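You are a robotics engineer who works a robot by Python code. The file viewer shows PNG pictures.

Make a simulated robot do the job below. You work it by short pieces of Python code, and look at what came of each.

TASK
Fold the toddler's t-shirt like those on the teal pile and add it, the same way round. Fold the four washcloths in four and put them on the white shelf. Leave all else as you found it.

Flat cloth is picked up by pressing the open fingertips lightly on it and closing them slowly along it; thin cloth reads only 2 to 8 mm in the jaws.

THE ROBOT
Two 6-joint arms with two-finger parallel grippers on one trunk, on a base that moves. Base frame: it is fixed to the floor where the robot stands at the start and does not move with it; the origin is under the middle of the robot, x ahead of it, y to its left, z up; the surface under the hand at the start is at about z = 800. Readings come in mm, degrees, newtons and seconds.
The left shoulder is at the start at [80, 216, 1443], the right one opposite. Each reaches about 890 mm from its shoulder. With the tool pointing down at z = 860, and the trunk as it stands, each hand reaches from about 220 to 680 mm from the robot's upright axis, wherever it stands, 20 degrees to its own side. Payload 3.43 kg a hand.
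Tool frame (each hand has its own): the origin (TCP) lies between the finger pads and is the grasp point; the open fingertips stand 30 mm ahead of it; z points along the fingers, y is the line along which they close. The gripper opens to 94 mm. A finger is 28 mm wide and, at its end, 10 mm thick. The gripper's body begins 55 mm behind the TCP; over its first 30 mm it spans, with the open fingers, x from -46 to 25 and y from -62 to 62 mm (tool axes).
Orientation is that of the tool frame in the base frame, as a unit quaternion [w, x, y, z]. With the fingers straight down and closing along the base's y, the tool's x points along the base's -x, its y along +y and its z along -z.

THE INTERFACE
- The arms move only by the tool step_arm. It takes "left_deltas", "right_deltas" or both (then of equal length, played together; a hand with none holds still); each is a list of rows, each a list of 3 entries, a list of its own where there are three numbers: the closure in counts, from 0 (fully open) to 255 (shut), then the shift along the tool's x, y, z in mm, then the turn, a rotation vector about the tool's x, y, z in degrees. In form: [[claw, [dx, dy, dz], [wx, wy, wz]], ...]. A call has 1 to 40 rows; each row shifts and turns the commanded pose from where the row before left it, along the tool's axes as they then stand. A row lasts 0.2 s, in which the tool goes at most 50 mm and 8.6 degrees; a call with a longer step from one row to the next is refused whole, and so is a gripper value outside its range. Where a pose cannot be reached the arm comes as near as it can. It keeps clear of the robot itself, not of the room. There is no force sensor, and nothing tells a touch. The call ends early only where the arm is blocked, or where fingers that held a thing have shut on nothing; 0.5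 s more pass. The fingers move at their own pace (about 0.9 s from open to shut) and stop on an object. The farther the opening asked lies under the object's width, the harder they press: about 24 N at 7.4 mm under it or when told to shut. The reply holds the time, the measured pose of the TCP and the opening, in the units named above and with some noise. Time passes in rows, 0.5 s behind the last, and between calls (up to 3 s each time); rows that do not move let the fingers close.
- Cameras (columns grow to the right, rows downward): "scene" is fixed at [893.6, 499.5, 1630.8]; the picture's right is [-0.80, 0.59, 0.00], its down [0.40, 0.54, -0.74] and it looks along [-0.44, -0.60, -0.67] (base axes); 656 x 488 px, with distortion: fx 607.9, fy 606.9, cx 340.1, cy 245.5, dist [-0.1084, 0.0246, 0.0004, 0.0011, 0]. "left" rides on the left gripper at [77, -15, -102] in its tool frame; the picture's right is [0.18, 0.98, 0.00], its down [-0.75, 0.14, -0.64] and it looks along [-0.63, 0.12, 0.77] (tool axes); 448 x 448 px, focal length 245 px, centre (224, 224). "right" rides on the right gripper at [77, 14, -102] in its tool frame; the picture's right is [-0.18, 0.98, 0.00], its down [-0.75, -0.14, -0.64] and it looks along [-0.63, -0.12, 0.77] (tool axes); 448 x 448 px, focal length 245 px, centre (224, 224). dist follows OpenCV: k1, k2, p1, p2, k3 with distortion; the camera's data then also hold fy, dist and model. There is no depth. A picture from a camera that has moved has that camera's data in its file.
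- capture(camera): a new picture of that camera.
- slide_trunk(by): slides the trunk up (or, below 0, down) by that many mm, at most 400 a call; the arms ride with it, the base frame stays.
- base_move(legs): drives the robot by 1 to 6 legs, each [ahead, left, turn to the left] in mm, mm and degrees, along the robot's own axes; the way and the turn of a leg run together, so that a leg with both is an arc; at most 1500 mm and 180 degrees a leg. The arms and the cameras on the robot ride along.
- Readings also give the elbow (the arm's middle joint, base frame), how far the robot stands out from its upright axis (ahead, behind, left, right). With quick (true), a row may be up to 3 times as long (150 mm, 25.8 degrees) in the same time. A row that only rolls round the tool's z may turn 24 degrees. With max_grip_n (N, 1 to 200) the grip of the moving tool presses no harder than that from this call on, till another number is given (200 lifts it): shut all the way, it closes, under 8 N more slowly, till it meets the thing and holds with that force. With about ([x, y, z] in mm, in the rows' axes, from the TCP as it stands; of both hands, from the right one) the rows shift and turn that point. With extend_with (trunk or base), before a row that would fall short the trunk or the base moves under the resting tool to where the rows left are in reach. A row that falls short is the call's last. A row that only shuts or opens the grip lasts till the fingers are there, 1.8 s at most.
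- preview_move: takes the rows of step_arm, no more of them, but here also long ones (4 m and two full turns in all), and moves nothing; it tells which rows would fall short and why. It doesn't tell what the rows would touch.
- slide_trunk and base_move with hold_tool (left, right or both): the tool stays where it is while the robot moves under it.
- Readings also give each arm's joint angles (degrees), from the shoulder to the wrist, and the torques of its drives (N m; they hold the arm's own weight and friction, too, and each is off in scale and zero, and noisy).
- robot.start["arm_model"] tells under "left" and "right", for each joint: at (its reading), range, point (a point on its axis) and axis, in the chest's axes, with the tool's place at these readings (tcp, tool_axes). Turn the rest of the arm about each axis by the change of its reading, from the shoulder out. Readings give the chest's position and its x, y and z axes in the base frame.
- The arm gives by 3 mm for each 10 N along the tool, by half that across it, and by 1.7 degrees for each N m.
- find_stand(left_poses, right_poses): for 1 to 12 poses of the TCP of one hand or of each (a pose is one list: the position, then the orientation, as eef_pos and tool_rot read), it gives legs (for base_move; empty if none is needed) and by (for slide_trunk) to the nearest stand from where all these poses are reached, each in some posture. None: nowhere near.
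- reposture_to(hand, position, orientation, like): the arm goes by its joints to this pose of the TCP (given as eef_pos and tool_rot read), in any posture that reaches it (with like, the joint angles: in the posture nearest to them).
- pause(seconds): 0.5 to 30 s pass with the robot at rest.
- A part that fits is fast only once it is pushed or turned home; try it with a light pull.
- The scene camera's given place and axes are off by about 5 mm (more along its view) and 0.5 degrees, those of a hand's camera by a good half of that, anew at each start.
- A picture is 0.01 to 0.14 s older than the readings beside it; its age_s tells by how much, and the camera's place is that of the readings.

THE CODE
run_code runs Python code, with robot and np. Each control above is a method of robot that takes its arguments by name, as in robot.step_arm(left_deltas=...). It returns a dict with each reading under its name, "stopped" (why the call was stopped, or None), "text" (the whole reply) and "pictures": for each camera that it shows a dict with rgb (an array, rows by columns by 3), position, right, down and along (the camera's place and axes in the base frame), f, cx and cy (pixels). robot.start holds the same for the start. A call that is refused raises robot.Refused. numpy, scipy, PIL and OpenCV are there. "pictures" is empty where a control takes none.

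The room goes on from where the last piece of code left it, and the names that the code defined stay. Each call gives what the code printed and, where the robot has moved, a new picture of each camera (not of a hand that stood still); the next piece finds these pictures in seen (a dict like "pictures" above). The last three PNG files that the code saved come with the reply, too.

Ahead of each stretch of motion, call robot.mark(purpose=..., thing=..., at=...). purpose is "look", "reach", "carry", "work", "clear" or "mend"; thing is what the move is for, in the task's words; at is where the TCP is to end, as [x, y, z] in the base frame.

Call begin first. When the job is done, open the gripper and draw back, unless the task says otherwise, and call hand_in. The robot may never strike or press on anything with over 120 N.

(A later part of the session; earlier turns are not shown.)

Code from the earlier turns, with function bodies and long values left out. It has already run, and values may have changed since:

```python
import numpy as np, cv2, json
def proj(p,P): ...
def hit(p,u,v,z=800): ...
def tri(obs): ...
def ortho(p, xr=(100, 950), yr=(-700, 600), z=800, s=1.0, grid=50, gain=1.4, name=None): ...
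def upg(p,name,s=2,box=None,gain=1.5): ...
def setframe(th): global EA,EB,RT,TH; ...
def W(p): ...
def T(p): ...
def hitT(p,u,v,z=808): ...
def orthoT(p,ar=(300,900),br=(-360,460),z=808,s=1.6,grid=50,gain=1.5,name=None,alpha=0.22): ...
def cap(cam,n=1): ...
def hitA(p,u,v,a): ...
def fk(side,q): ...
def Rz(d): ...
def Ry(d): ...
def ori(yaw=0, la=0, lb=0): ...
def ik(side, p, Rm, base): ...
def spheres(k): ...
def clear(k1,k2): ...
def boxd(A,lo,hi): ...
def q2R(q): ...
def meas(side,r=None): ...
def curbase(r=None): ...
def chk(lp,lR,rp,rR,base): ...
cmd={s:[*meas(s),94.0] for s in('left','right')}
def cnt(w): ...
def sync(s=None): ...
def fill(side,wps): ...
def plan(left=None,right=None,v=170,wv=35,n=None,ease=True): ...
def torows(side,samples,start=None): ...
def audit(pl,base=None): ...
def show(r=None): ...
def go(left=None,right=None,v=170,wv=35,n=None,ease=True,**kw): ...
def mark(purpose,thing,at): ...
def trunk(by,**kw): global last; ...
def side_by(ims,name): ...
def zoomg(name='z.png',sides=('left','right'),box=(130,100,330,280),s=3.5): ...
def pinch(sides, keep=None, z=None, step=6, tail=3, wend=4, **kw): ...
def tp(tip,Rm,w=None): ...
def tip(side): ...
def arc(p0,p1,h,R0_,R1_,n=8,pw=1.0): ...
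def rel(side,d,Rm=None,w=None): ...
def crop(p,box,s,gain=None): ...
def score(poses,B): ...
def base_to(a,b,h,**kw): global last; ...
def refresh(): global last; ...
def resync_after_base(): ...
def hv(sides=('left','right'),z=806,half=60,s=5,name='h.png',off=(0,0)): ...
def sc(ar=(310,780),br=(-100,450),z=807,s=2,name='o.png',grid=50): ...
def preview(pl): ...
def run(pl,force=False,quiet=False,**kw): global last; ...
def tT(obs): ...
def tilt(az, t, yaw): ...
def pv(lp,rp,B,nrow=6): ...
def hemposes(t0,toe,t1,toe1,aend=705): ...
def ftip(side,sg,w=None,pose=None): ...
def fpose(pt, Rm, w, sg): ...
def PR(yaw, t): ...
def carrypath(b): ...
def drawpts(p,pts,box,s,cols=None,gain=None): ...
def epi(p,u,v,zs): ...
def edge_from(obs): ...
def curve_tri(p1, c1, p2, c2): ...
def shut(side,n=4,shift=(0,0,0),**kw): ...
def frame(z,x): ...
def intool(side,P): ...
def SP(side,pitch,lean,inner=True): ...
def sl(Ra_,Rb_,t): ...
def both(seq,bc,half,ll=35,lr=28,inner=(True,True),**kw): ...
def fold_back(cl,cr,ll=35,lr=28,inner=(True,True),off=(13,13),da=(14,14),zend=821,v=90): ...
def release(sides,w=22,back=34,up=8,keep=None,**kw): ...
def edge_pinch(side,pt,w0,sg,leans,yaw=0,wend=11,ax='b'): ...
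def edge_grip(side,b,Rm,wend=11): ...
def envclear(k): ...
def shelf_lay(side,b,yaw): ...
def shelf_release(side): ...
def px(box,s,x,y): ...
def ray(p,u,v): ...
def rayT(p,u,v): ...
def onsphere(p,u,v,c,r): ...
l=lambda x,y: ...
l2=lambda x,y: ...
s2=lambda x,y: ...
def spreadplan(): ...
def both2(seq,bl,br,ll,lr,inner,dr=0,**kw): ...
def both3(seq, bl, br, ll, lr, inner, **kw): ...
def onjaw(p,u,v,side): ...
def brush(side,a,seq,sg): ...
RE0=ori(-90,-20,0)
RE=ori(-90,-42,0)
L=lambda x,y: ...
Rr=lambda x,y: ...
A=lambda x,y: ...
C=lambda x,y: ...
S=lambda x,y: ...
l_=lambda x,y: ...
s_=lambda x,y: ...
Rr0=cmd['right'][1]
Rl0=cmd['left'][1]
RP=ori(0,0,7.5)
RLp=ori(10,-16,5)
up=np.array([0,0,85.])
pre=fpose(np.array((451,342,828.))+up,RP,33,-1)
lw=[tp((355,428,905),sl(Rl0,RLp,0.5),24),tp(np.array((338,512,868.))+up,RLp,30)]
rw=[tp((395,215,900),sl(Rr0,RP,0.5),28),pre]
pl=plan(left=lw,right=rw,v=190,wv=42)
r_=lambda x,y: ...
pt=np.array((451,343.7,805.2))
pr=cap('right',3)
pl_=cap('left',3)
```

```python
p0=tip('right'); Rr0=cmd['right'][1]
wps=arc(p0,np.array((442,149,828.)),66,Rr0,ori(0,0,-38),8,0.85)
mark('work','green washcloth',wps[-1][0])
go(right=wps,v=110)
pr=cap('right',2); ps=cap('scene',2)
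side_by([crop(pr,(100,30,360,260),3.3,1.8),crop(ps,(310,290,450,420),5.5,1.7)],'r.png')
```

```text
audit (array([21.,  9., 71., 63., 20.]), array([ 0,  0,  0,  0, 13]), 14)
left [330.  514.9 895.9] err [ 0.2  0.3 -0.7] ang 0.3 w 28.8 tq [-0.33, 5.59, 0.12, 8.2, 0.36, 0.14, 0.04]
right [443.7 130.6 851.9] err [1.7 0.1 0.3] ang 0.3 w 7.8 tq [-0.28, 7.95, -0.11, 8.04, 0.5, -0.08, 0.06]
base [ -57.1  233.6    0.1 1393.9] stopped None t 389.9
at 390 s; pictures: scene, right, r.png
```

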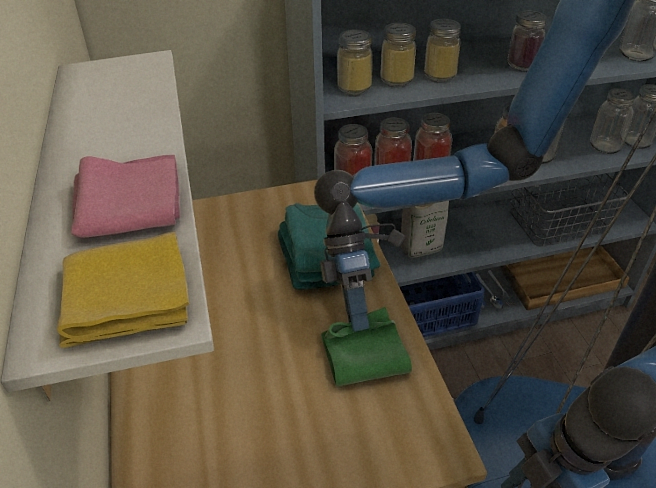

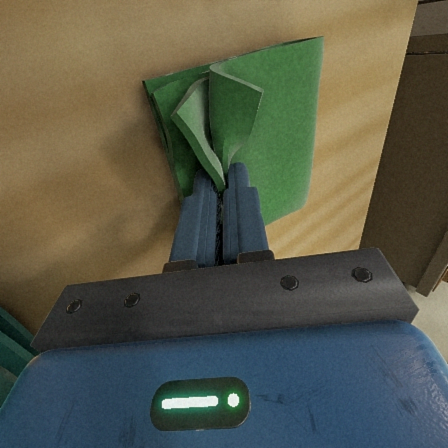

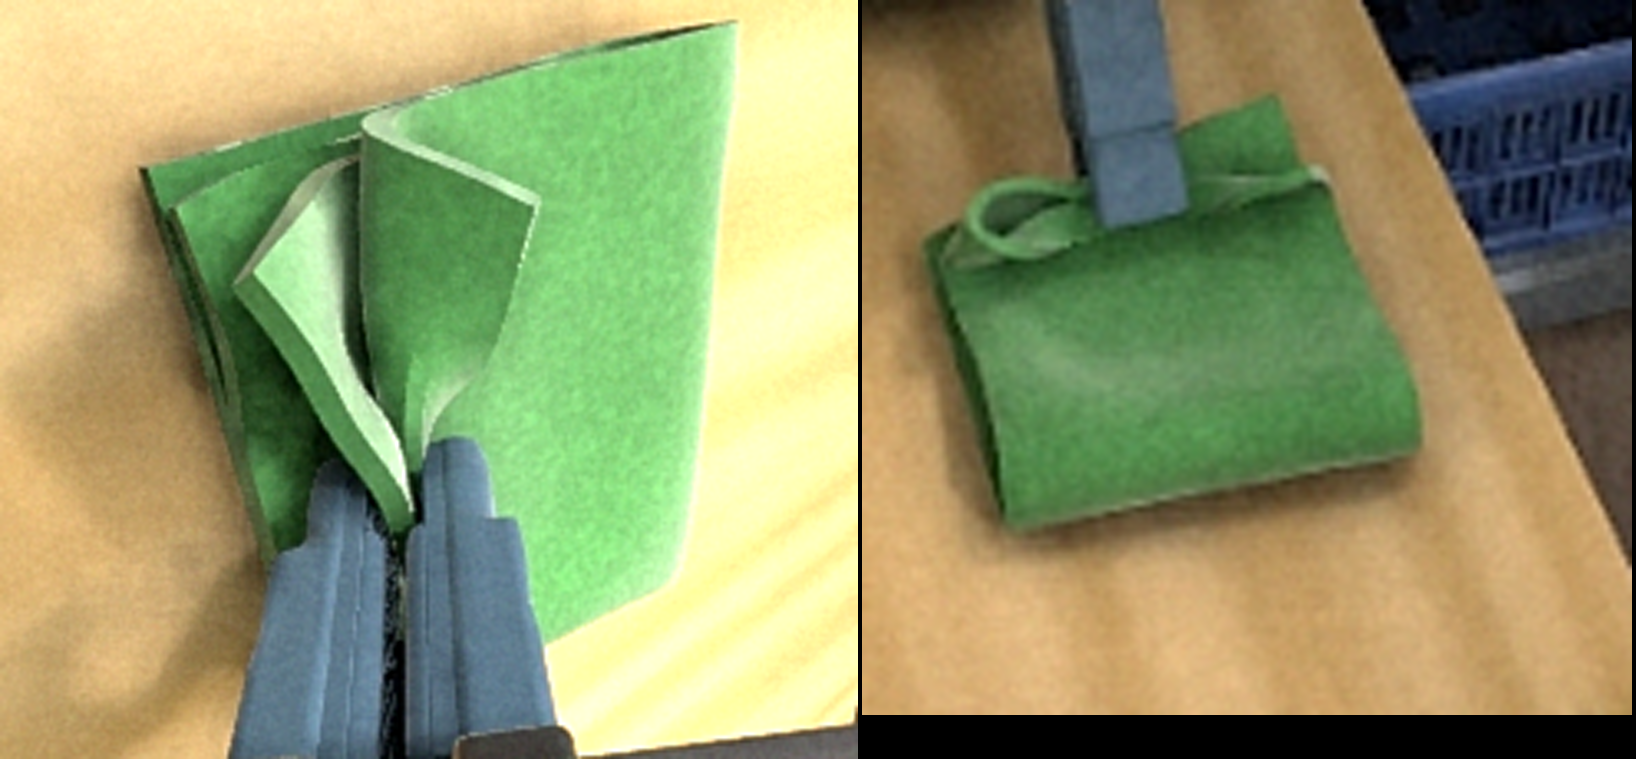

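```python
print(np.round(hitT(pr,100+143/3.3,30+168/3.3,803),1),np.round(hitT(pr,100+735/3.3,30+22/3.3,812),1))
mark('work','green washcloth',(442,95,870))
brush('right',442,[(154,830,-34,14),(156,829,-27,24),(156,827.5,-18,30),(151,827,-8,30),(141,827,0,30),(130,827,5,30),(118,828,7,30)],1)
pr=cap('right',2); ps=cap('scene',2)
side_by([crop(pr,(160,20,448,270),3.2,1.7),crop(ps,(310,290,450,420),5.5,1.7)],'r.png')
```

```text
[383.3 130.9 803. ] [388.8 264.5 812. ]
audit (array([ 21.,  14., 287.,  63.,  25.]), array([0, 6, 5, 0, 0]), 7)
Traceback (most recent call last):
  File "code191", line 3, in <module>
    brush('right',442,[(154,830,-34,14),(156,829,-27,24),(156,827.5,-18,30),(151,827,-8,30),(141,827,0,30),(130,827,5,30),(118,828,7,30)],1)
    ~~~~~^^^^^^^^^^^^^^^^^^^^^^^^^^^^^^^^^^^^^^^^^^^^^^^^^^^^^^^^^^^^^^^^^^^^^^^^^^^^^^^^^^^^^^^^^^^^^^^^^^^^^^^^^^^^^^^^^^^^^^^^^^^^^^^^^^^
  File "code140", line 2, in brush
    return run({side:[fpose((a,b,z),ori(0,0,ln),w,sg) for b,z,ln,w in seq]})
  File "code27", line 12, in run
    last=robot.step_arm(**args,**kw)
Refused: row 3 steps farther than a row can; nothing moved
at 390 s; pictures: scene
```

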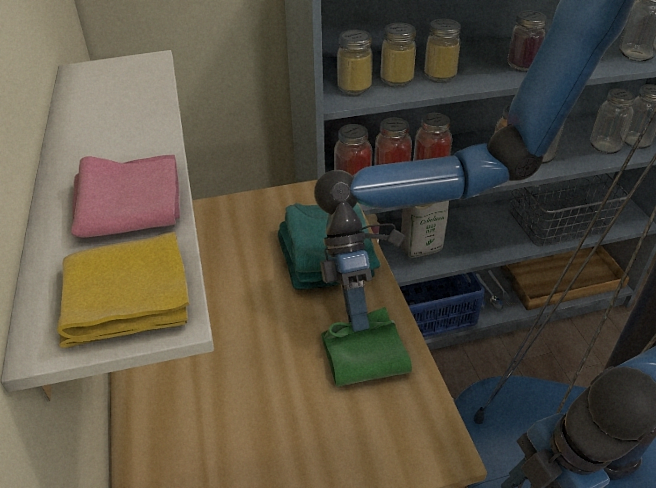

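```python
show()
brush('right',442,[(154,830,-34,14),(156,829,-27,24),(156,827.5,-19,30),(152,827,-11,30),(143,827,-3,30),(131,827,3,30),(119,828,7,30)],1)
pr=cap('right',2); ps=cap('scene',2)
side_by([crop(pr,(160,20,448,270),3.2,1.7),crop(ps,(310,290,450,420),5.5,1.7)],'r.png')
```

```text
left [330.  514.9 895.9] err [ 0.2  0.3 -0.7] ang 0.3 w 28.8 tq [-0.33, 5.59, 0.12, 8.2, 0.36, 0.14, 0.04]
right [443.7 130.6 851.9] err [1.7 0.1 0.3] ang 0.3 w 7.8 tq [-0.28, 7.95, -0.11, 8.04, 0.5, -0.08, 0.06]
base [ -57.1  233.6    0.1 1393.9] stopped None t 389.9
audit (array([ 21.,  14., 290.,  63.,  25.]), array([0, 6, 5, 0, 0]), 7)
left [330.  514.9 896. ] err [ 0.2  0.3 -0.6] ang 0.3 w 28.8 tq [0.13, 5.04, -0.21, 8.18, 0.34, 0.16, 0.02]
right [443.6 107.8 859.7] err [1.6 0.  0.1] ang 0.3 w 29.5 tq [0.29, 8.41, -0.14, 7.61, -0.01, 0.04, -0.02]
base [ -57.2  233.6    0.1 1393.9] stopped None t 391.7
at 392 s; pictures: scene, right, r.png
```

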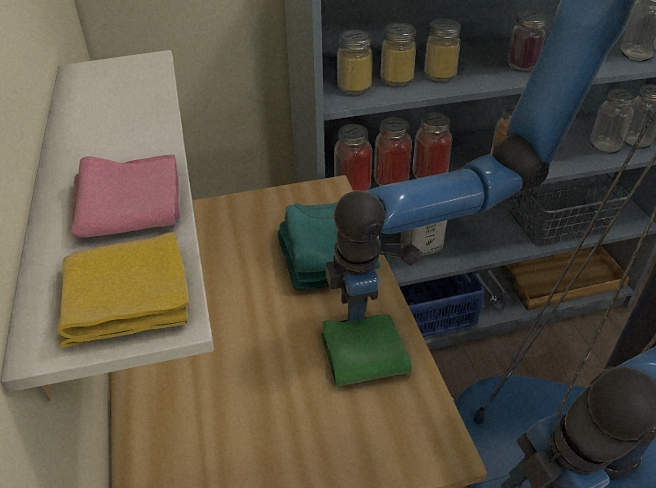

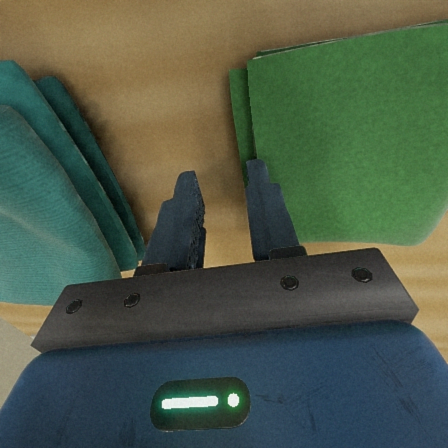

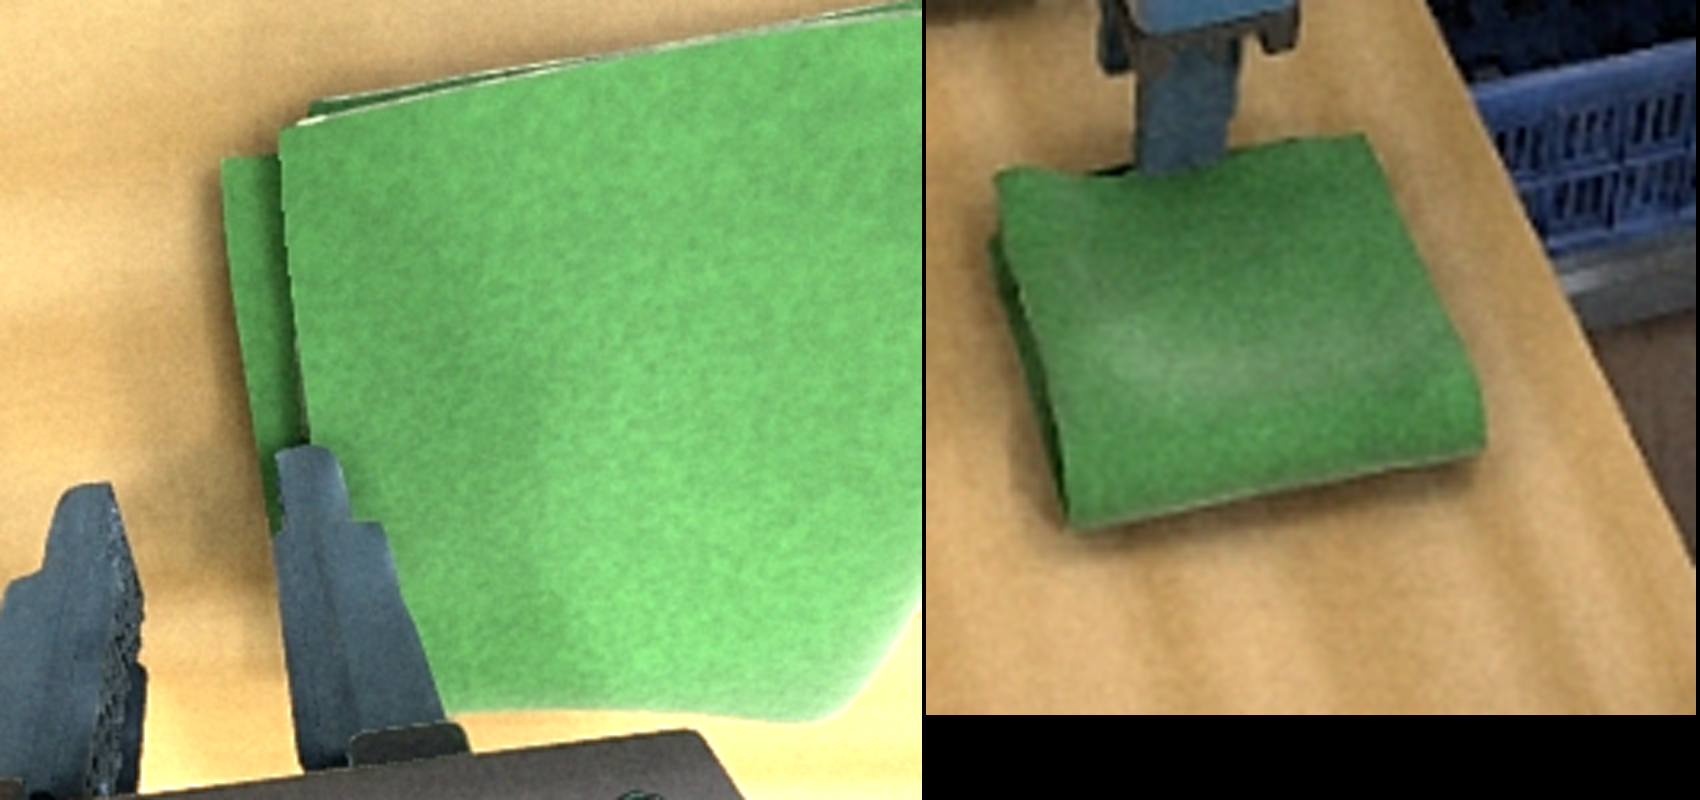

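```python
bC=187
pre=fpose((415,bC,845),RE0,92,1)
pl=plan(right=[tp((438,105,856),ori(-8,-2,6),32),tp((415,145,872),ori(-50,-12,3),60),pre],v=150,wv=42)
mark('reach','green washcloth',fpose((414,bC,811),RE0,92,1)[0])
run(pl)
pr=cap('right',2)
side_by([crop(pr,(100,0,448,270),2.8,1.7)],'r.png')
```

```text
audit (array([ 21.,  11., 165.,  63.,  74.]), array([ 0,  1, 12,  0,  0]), 13)
left [329.9 515.  896. ] err [ 0.2  0.4 -0.6] ang 0.3 w 28.8 tq [0.03, 5.66, -0.56, 7.75, 0.32, 0.22, 0.02]
right [362.1 187.  857. ] err [ 0.6  0.  -0.5] ang 0.2 w 89.6 tq [-0.3, 5.18, -0.16, 8.04, -0.2, 0.36, 0.06]
base [ -57.2  233.7    0.1 1393.9] stopped None t 394.8
at 395 s; pictures: scene, right, r.png
```

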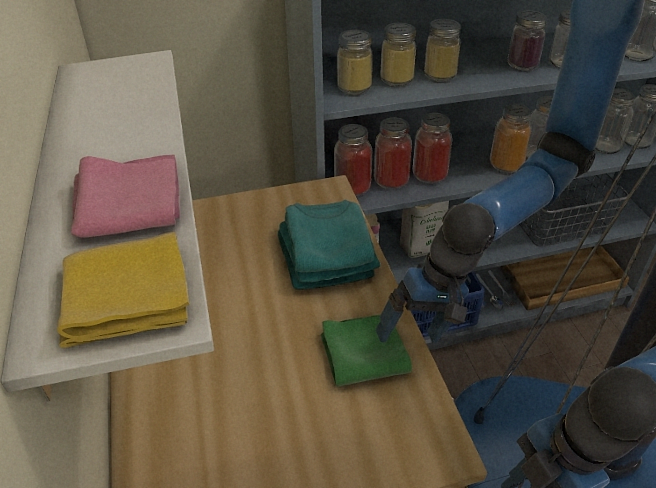

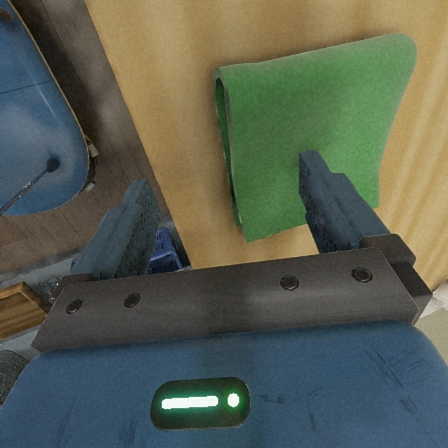

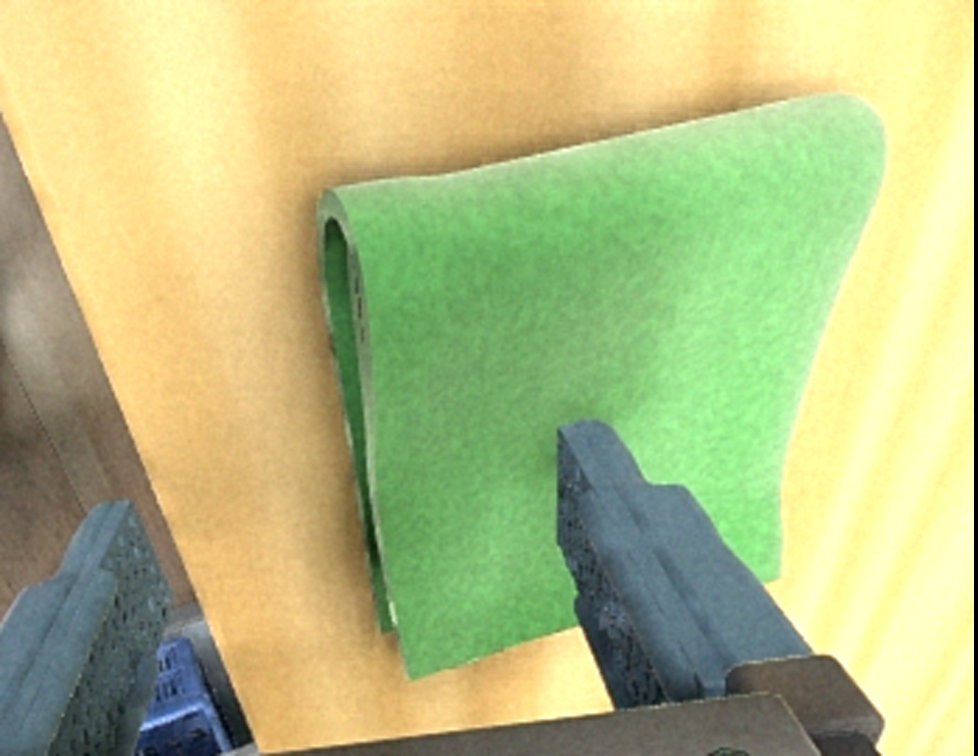

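```python
r_=lambda x,y:(100+x/2.8,y/2.8)
for nm,xy,z in [('top',(360,260),820),('top',(410,680),815),('bot',(335,370),802),('bot',(382,633),802),('spine',(450,175),812),('spine',(850,95),822),('far',(780,578),825)]:
    print(nm,np.round(hitT(pr,*r_(*xy),z),1))
```

```text
top [388.1 233.8 820. ]
top [384.7 117.2 815. ]
bot [383.9 208.8 802. ]
bot [382.5 127.6 802. ]
spine [411.9 242.2 812. ]
spine [499.4 238.2 822. ]
far [512.5 107.9 825. ]
at 395 s; pictures: none, as the robot has not moved
```

```python
bC=179
go(right=[fpose((412,bC,825),ori(-90,-21,0),92,1),fpose((412,bC,811),ori(-90,-22,0),92,1)],v=60)
mark('carry','green washcloth',fpose((338,bC,811),RE,76,1)[0])
go(right=[fpose((394,bC,811),ori(-90,-29,0),88,1),fpose((370,bC,811),ori(-90,-37,0),81,1),fpose((338,bC,811),RE,76,1)],v=70,wv=25)
pr=cap('right',2); ps=cap('scene',2)
side_by([crop(pr,(100,0,448,270),2.6,1.7),crop(ps,(340,270,490,410),5,1.7)],'r.png')
```

```text
audit (array([ 21.,  33., 167.,  63.,  50.]), array([0, 0, 0, 0, 4]), 5)
left [329.5 514.9 896.2] err [-0.2  0.4 -0.4] ang 0.3 w 28.8 tq [-0.64, 5.71, -0.35, 7.92, 0.34, 0.19, -0.03]
right [359.  179.5 823.6] err [0.9 0.5 2. ] ang 0.2 w 89.7 tq [-0.48, 3.32, -0.08, 6.23, 0.0, 0.26, 0.06]
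base [ -57.9  233.6    0.1 1393.9] stopped None t 396.0
audit (array([ 21.,  17., 179.,  63.,  50.]), array([0, 6, 0, 0, 0]), 7)
left [329.8 515.  896. ] err [ 0.1  0.4 -0.6] ang 0.3 w 28.8 tq [-0.05, 5.32, -0.43, 7.94, 0.28, 0.13, 0.04]
right [291.  179.  809.1] err [1.4 0.  1.2] ang 0.6 w 76.3 tq [0.0, -0.26, -0.08, 6.36, -0.01, 0.05, 0.03]
base [ -57.3  233.7    0.1 1393.9] stopped None t 397.8
at 398 s; pictures: scene, right, r.png
```

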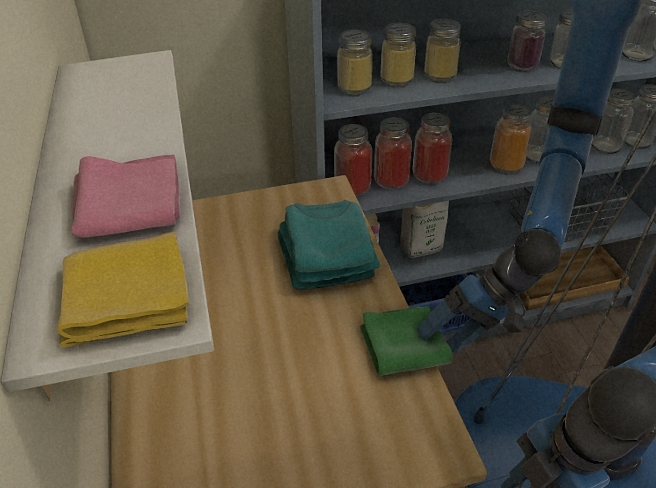

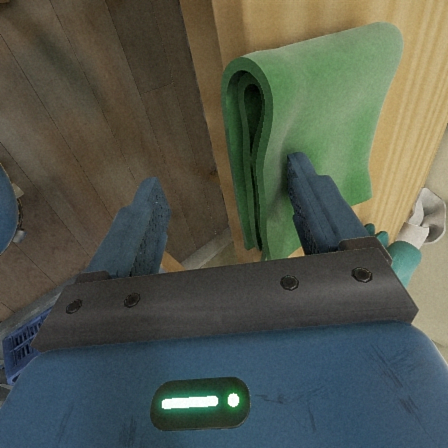

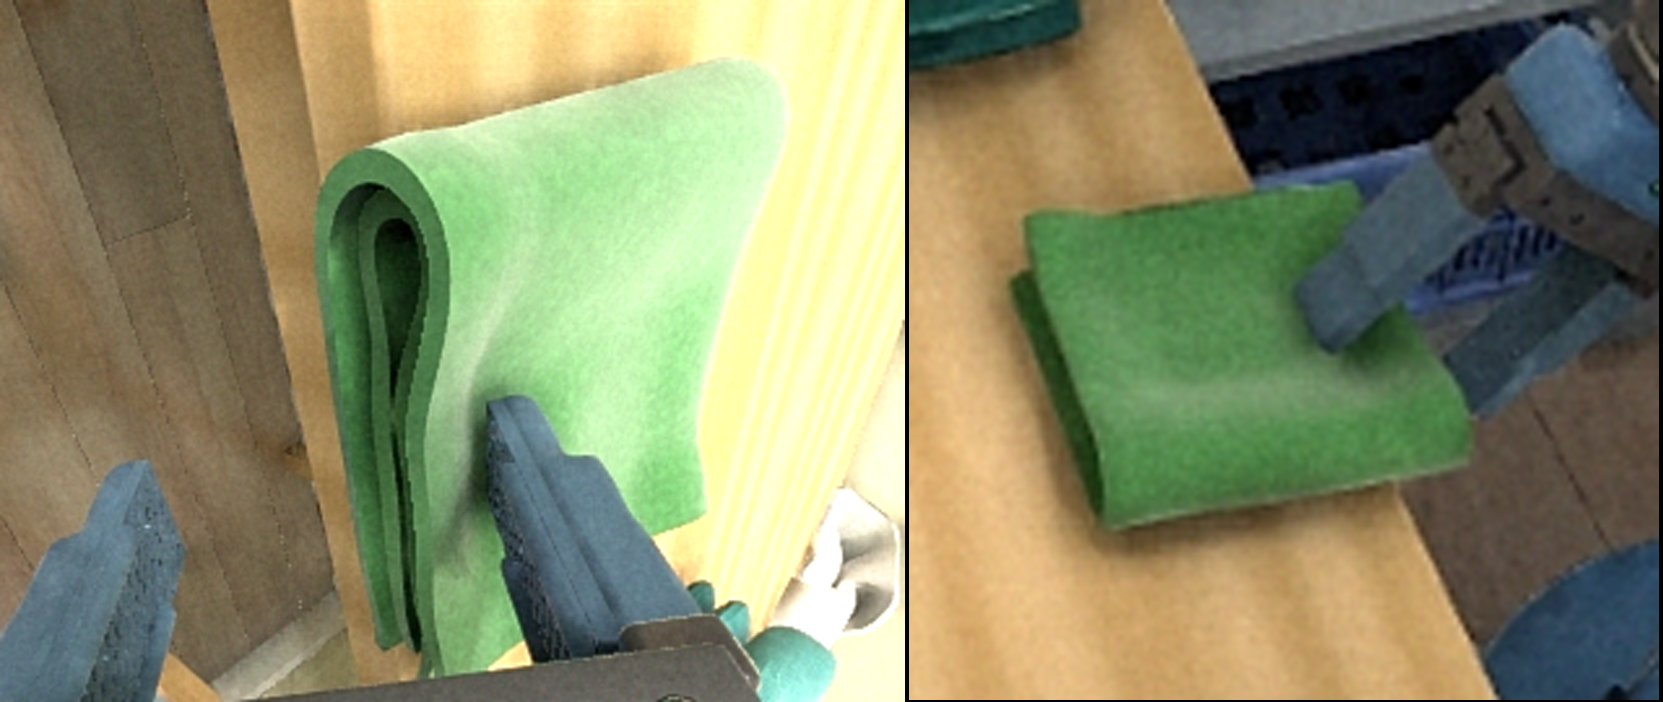

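```python
mark('reach','green washcloth',fpose((330,bC,804),RE,11,-1)[0])
edge_grip('right',bC,RE)
pr=cap('right',2); ps=cap('scene',2)
side_by([crop(pr,(100,0,448,270),2.6,1.7),crop(ps,(340,270,490,410),5,1.7)],'r.png')
for uv in [(178,155),(178,222)]: print(np.round(hitT(ps,*uv,1180)))
```

```text
audit (array([ 21.,  20., 189.,  63.,  67.]), array([0, 0, 4, 0, 3]), 10)
left [329.8 515.  895.9] err [ 0.1  0.4 -0.7] ang 0.3 w 28.8 tq [0.03, 5.77, -0.29, 8.01, 0.24, 0.12, 0.0]
right [315.  179.2 831.8] err [1.  0.2 1.8] ang 0.3 w 10.4 tq [-0.24, 0.5, -0.11, 5.89, 0.14, 0.0, 0.05]
base [ -57.4  233.7    0.1 1393.9] stopped None t 400.7
[ 683.   71. 1180.]
[ 692.  216. 1180.]
at 401 s; pictures: scene, right, r.png
```

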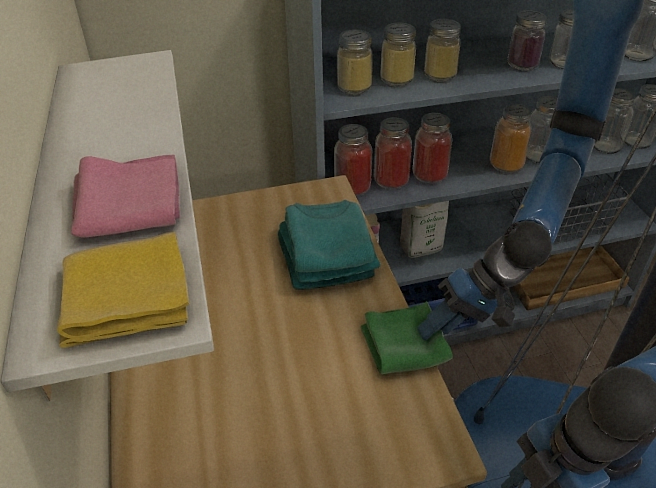

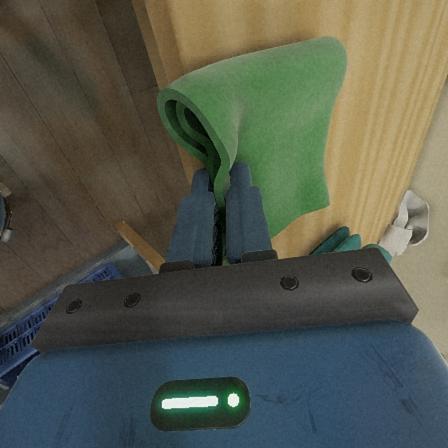

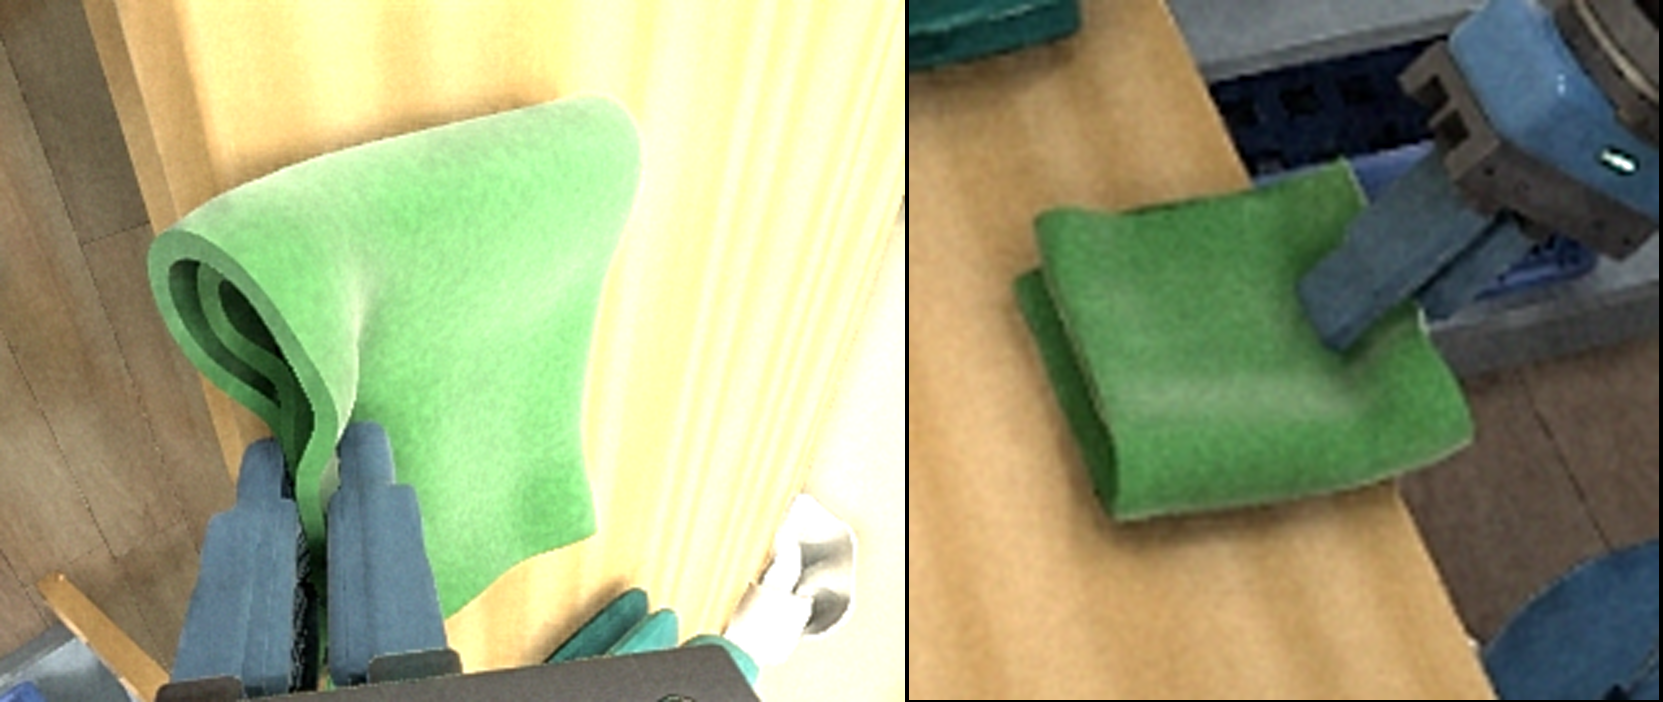

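```python
ONSHELF=True
bS=-8
mark('carry','green washcloth',tp((712,bS,1191),ori(-90,-69,0))[0])
wps=[tp(tt,ori(-90,-t,0),0) for tt,t in [((352,bC,860),44),((425,155,1000),50),((525,70,1200),56),((615,bS+6,1322),60)]]
go(right=wps,v=190)
pr=cap('right',2); ps=cap('scene',2)
side_by([crop(pr,(50,0,398,270),2.6,1.6),crop(ps,(120,0,310,180),4,1.6)],'r.png')
```

```text
audit (array([ 21.,   8., 181.,  63.,  83.]), array([ 0, 10,  2,  0,  0]), 18)
left [330.  514.8 895.9] err [ 0.3  0.2 -0.7] ang 0.3 w 28.8 tq [-0.14, 5.62, -0.17, 8.11, 0.23, 0.08, -0.01]
right [ 591.4   -1.3 1337.1] err [2.4 0.7 0.1] ang 0.4 w 10.1 tq [-0.28, 11.52, -0.15, 4.81, -0.03, 1.71, 0.02]
base [ -57.   233.5    0.1 1393.8] stopped None t 404.6
at 405 s; pictures: scene, right, r.png
```

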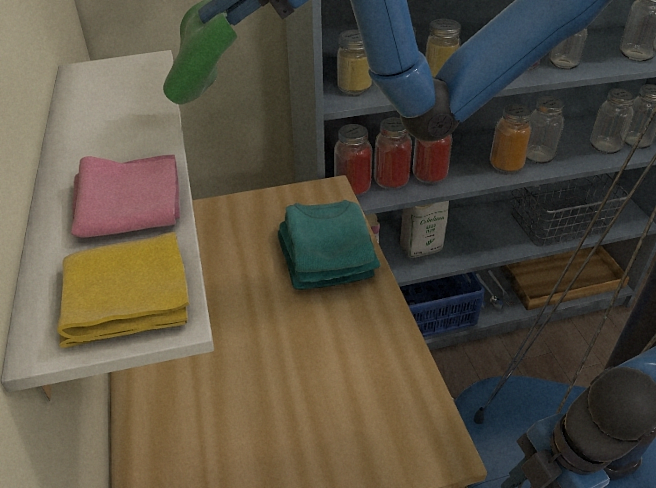

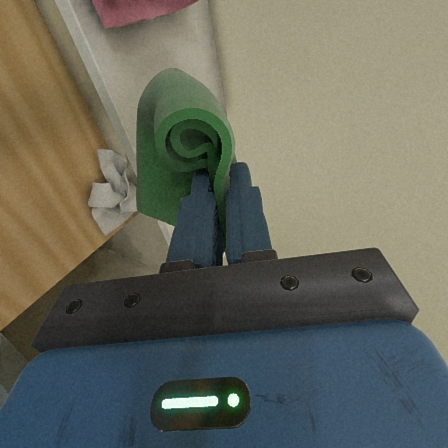

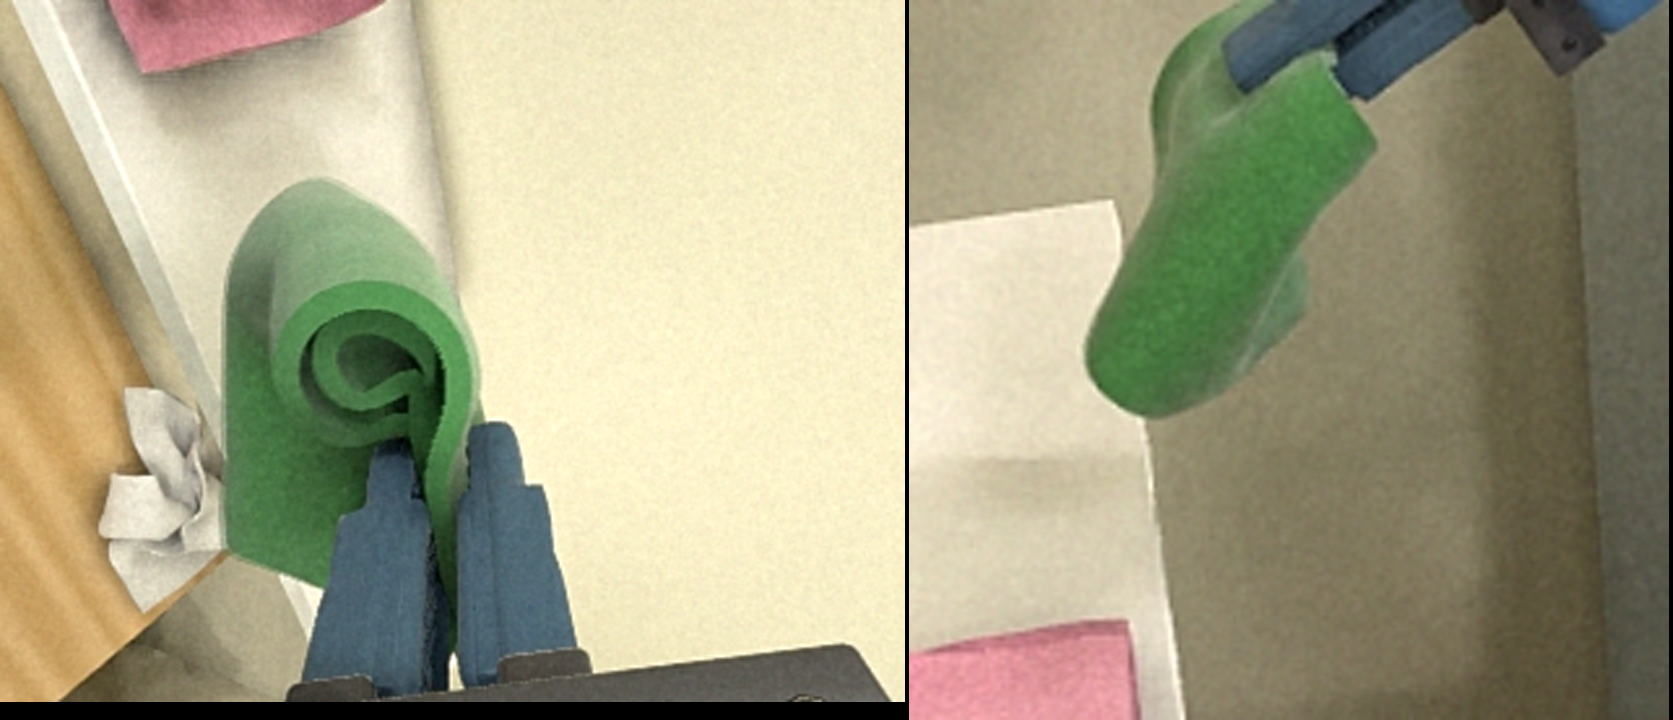

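```python
pr=cap('right',2); ps=cap('scene',3); prW0=pr
side_by([crop(pr,(50,0,398,270),2.6,1.6),crop(ps,(120,0,310,180),4,1.6)],'r.png')
s_=lambda x,y:(120+(x-909)/4,y/4); r_=lambda x,y:(50+x/2.6,y/2.6)
print(tT([(ps,*s_(1305,315)),(pr,*r_(228,548))]), tip('right'))
```

```text
(array([ 609.4,  -35.7, 1231.4]), [[-0.1, -0.0], [-0.2, 0.0]]) [ 615.   -2. 1322.]
at 405 s; pictures: r.png
```

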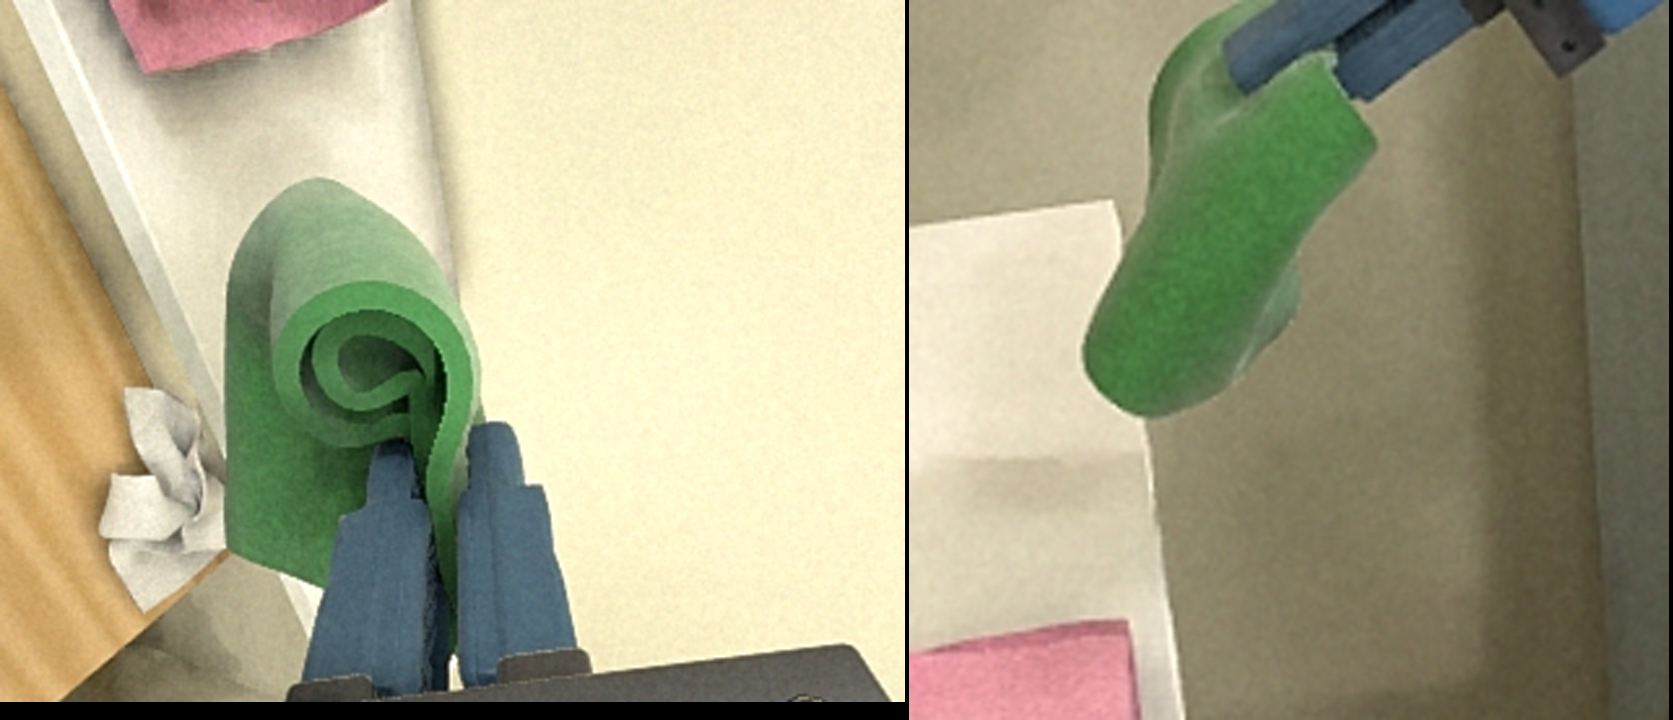

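```python
run(shelf_lay('right',bS,-90))
pr=cap('right',2); ps=cap('scene',2)
side_by([crop(pr,(100,0,448,270),2.6,1.4),crop(ps,(40,50,240,220),4,1.4)],'r.png')
```

```text
audit (array([ 21.,  12., 335.,  63.,  31.]), array([ 0,  0,  0,  0, 13]), 16)
left [330.1 514.9 895.9] err [ 0.3  0.4 -0.7] ang 0.3 w 28.8 tq [-0.08, 5.22, -0.17, 7.73, 0.34, 0.16, 0.03]
right [ 686.2   -6.6 1201.7] err [ 2.2  1.4 -0.1] ang 0.3 w 10.1 tq [0.61, 12.12, -0.18, 7.94, 0.13, 1.57, 0.0]
base [ -57.1  233.7    0.1 1393.9] stopped None t 409.0
at 409 s; pictures: scene, right, r.png
```

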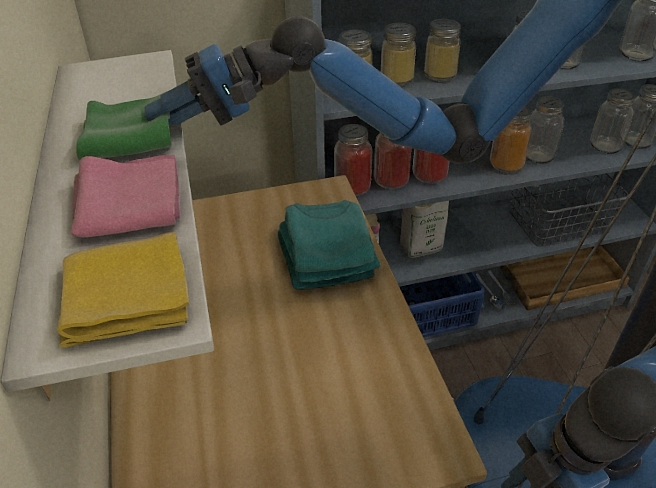

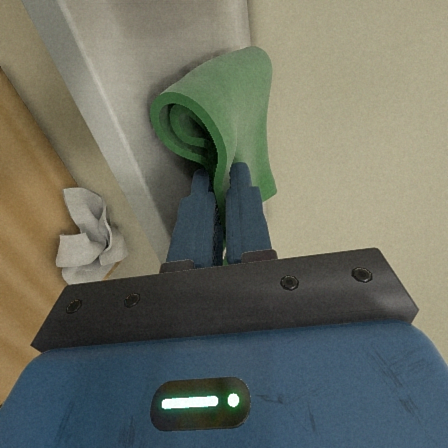

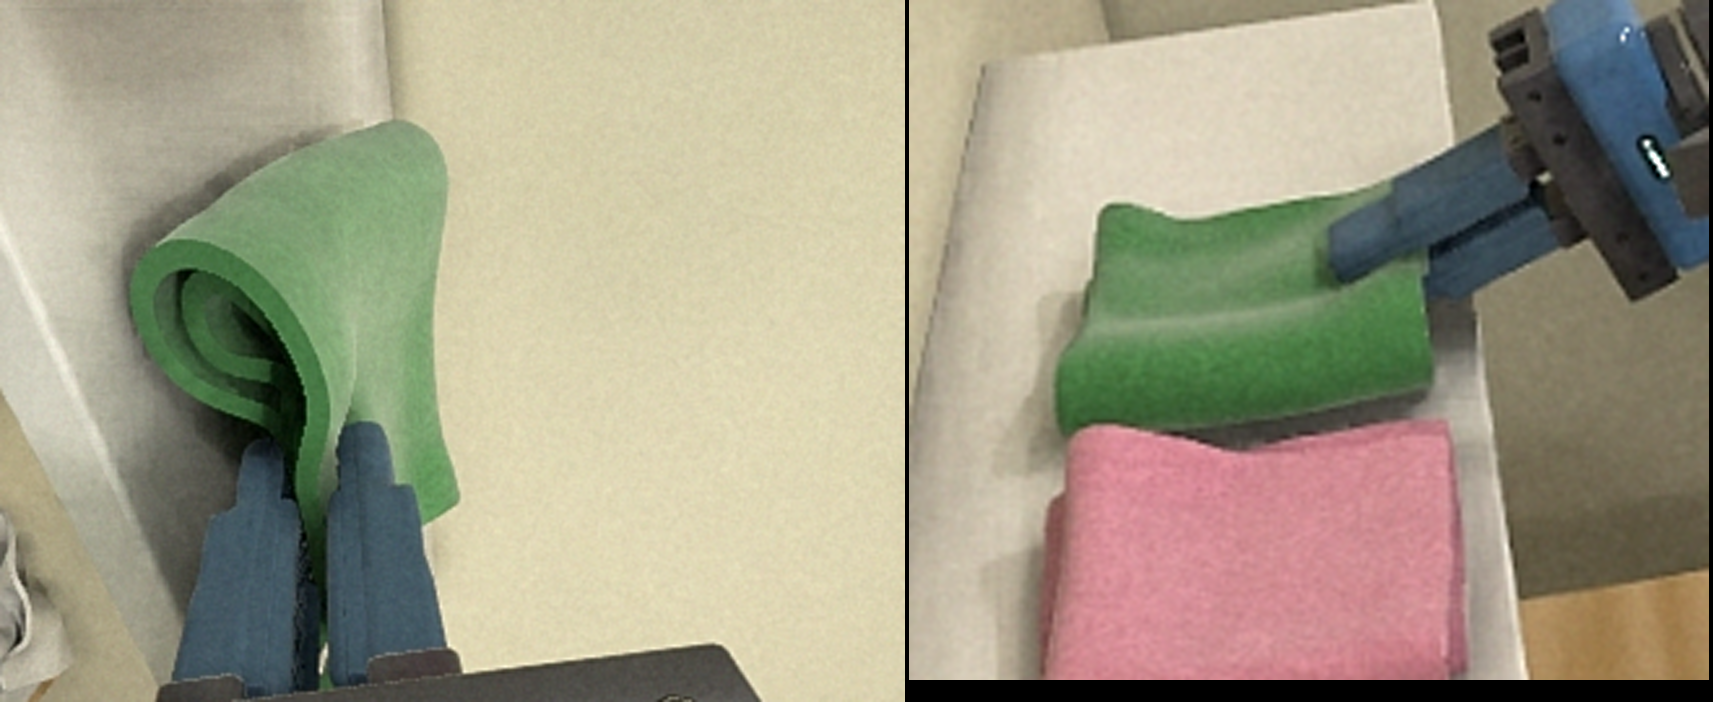

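```python
prW1=cap('right',8)
mark('clear','green washcloth',cmd['right'][0]+np.array([-84,0,20]))
shelf_release('right')
pr=cap('right',8); ps=cap('scene',2); prW2=pr
side_by([crop(pr,(100,0,448,270),2.6,1.4),crop(ps,(40,50,240,220),4,1.4)],'r.png')
side_by([crop(prW1,(45,175,140,295),7.5,1.5),crop(prW0,(75,135,150,245),8,1.5)],'w.png')
```

```text
audit (array([ 21.,  26., 335.,  63.,  31.]), array([0, 9, 0, 0, 2]), 10)
left [329.8 515.  896. ] err [ 0.1  0.4 -0.6] ang 0.3 w 28.8 tq [0.09, 5.25, -0.27, 7.9, 0.41, 0.16, 0.07]
right [ 606.1   -7.1 1222.5] err [1.4 0.9 0.6] ang 0.3 w 36.5 tq [0.08, 10.18, -0.24, 6.71, 0.04, 1.49, 0.03]
base [ -57.4  233.7    0.1 1393.9] stopped None t 411.5
at 411 s; pictures: scene, right, r.png, w.png
```

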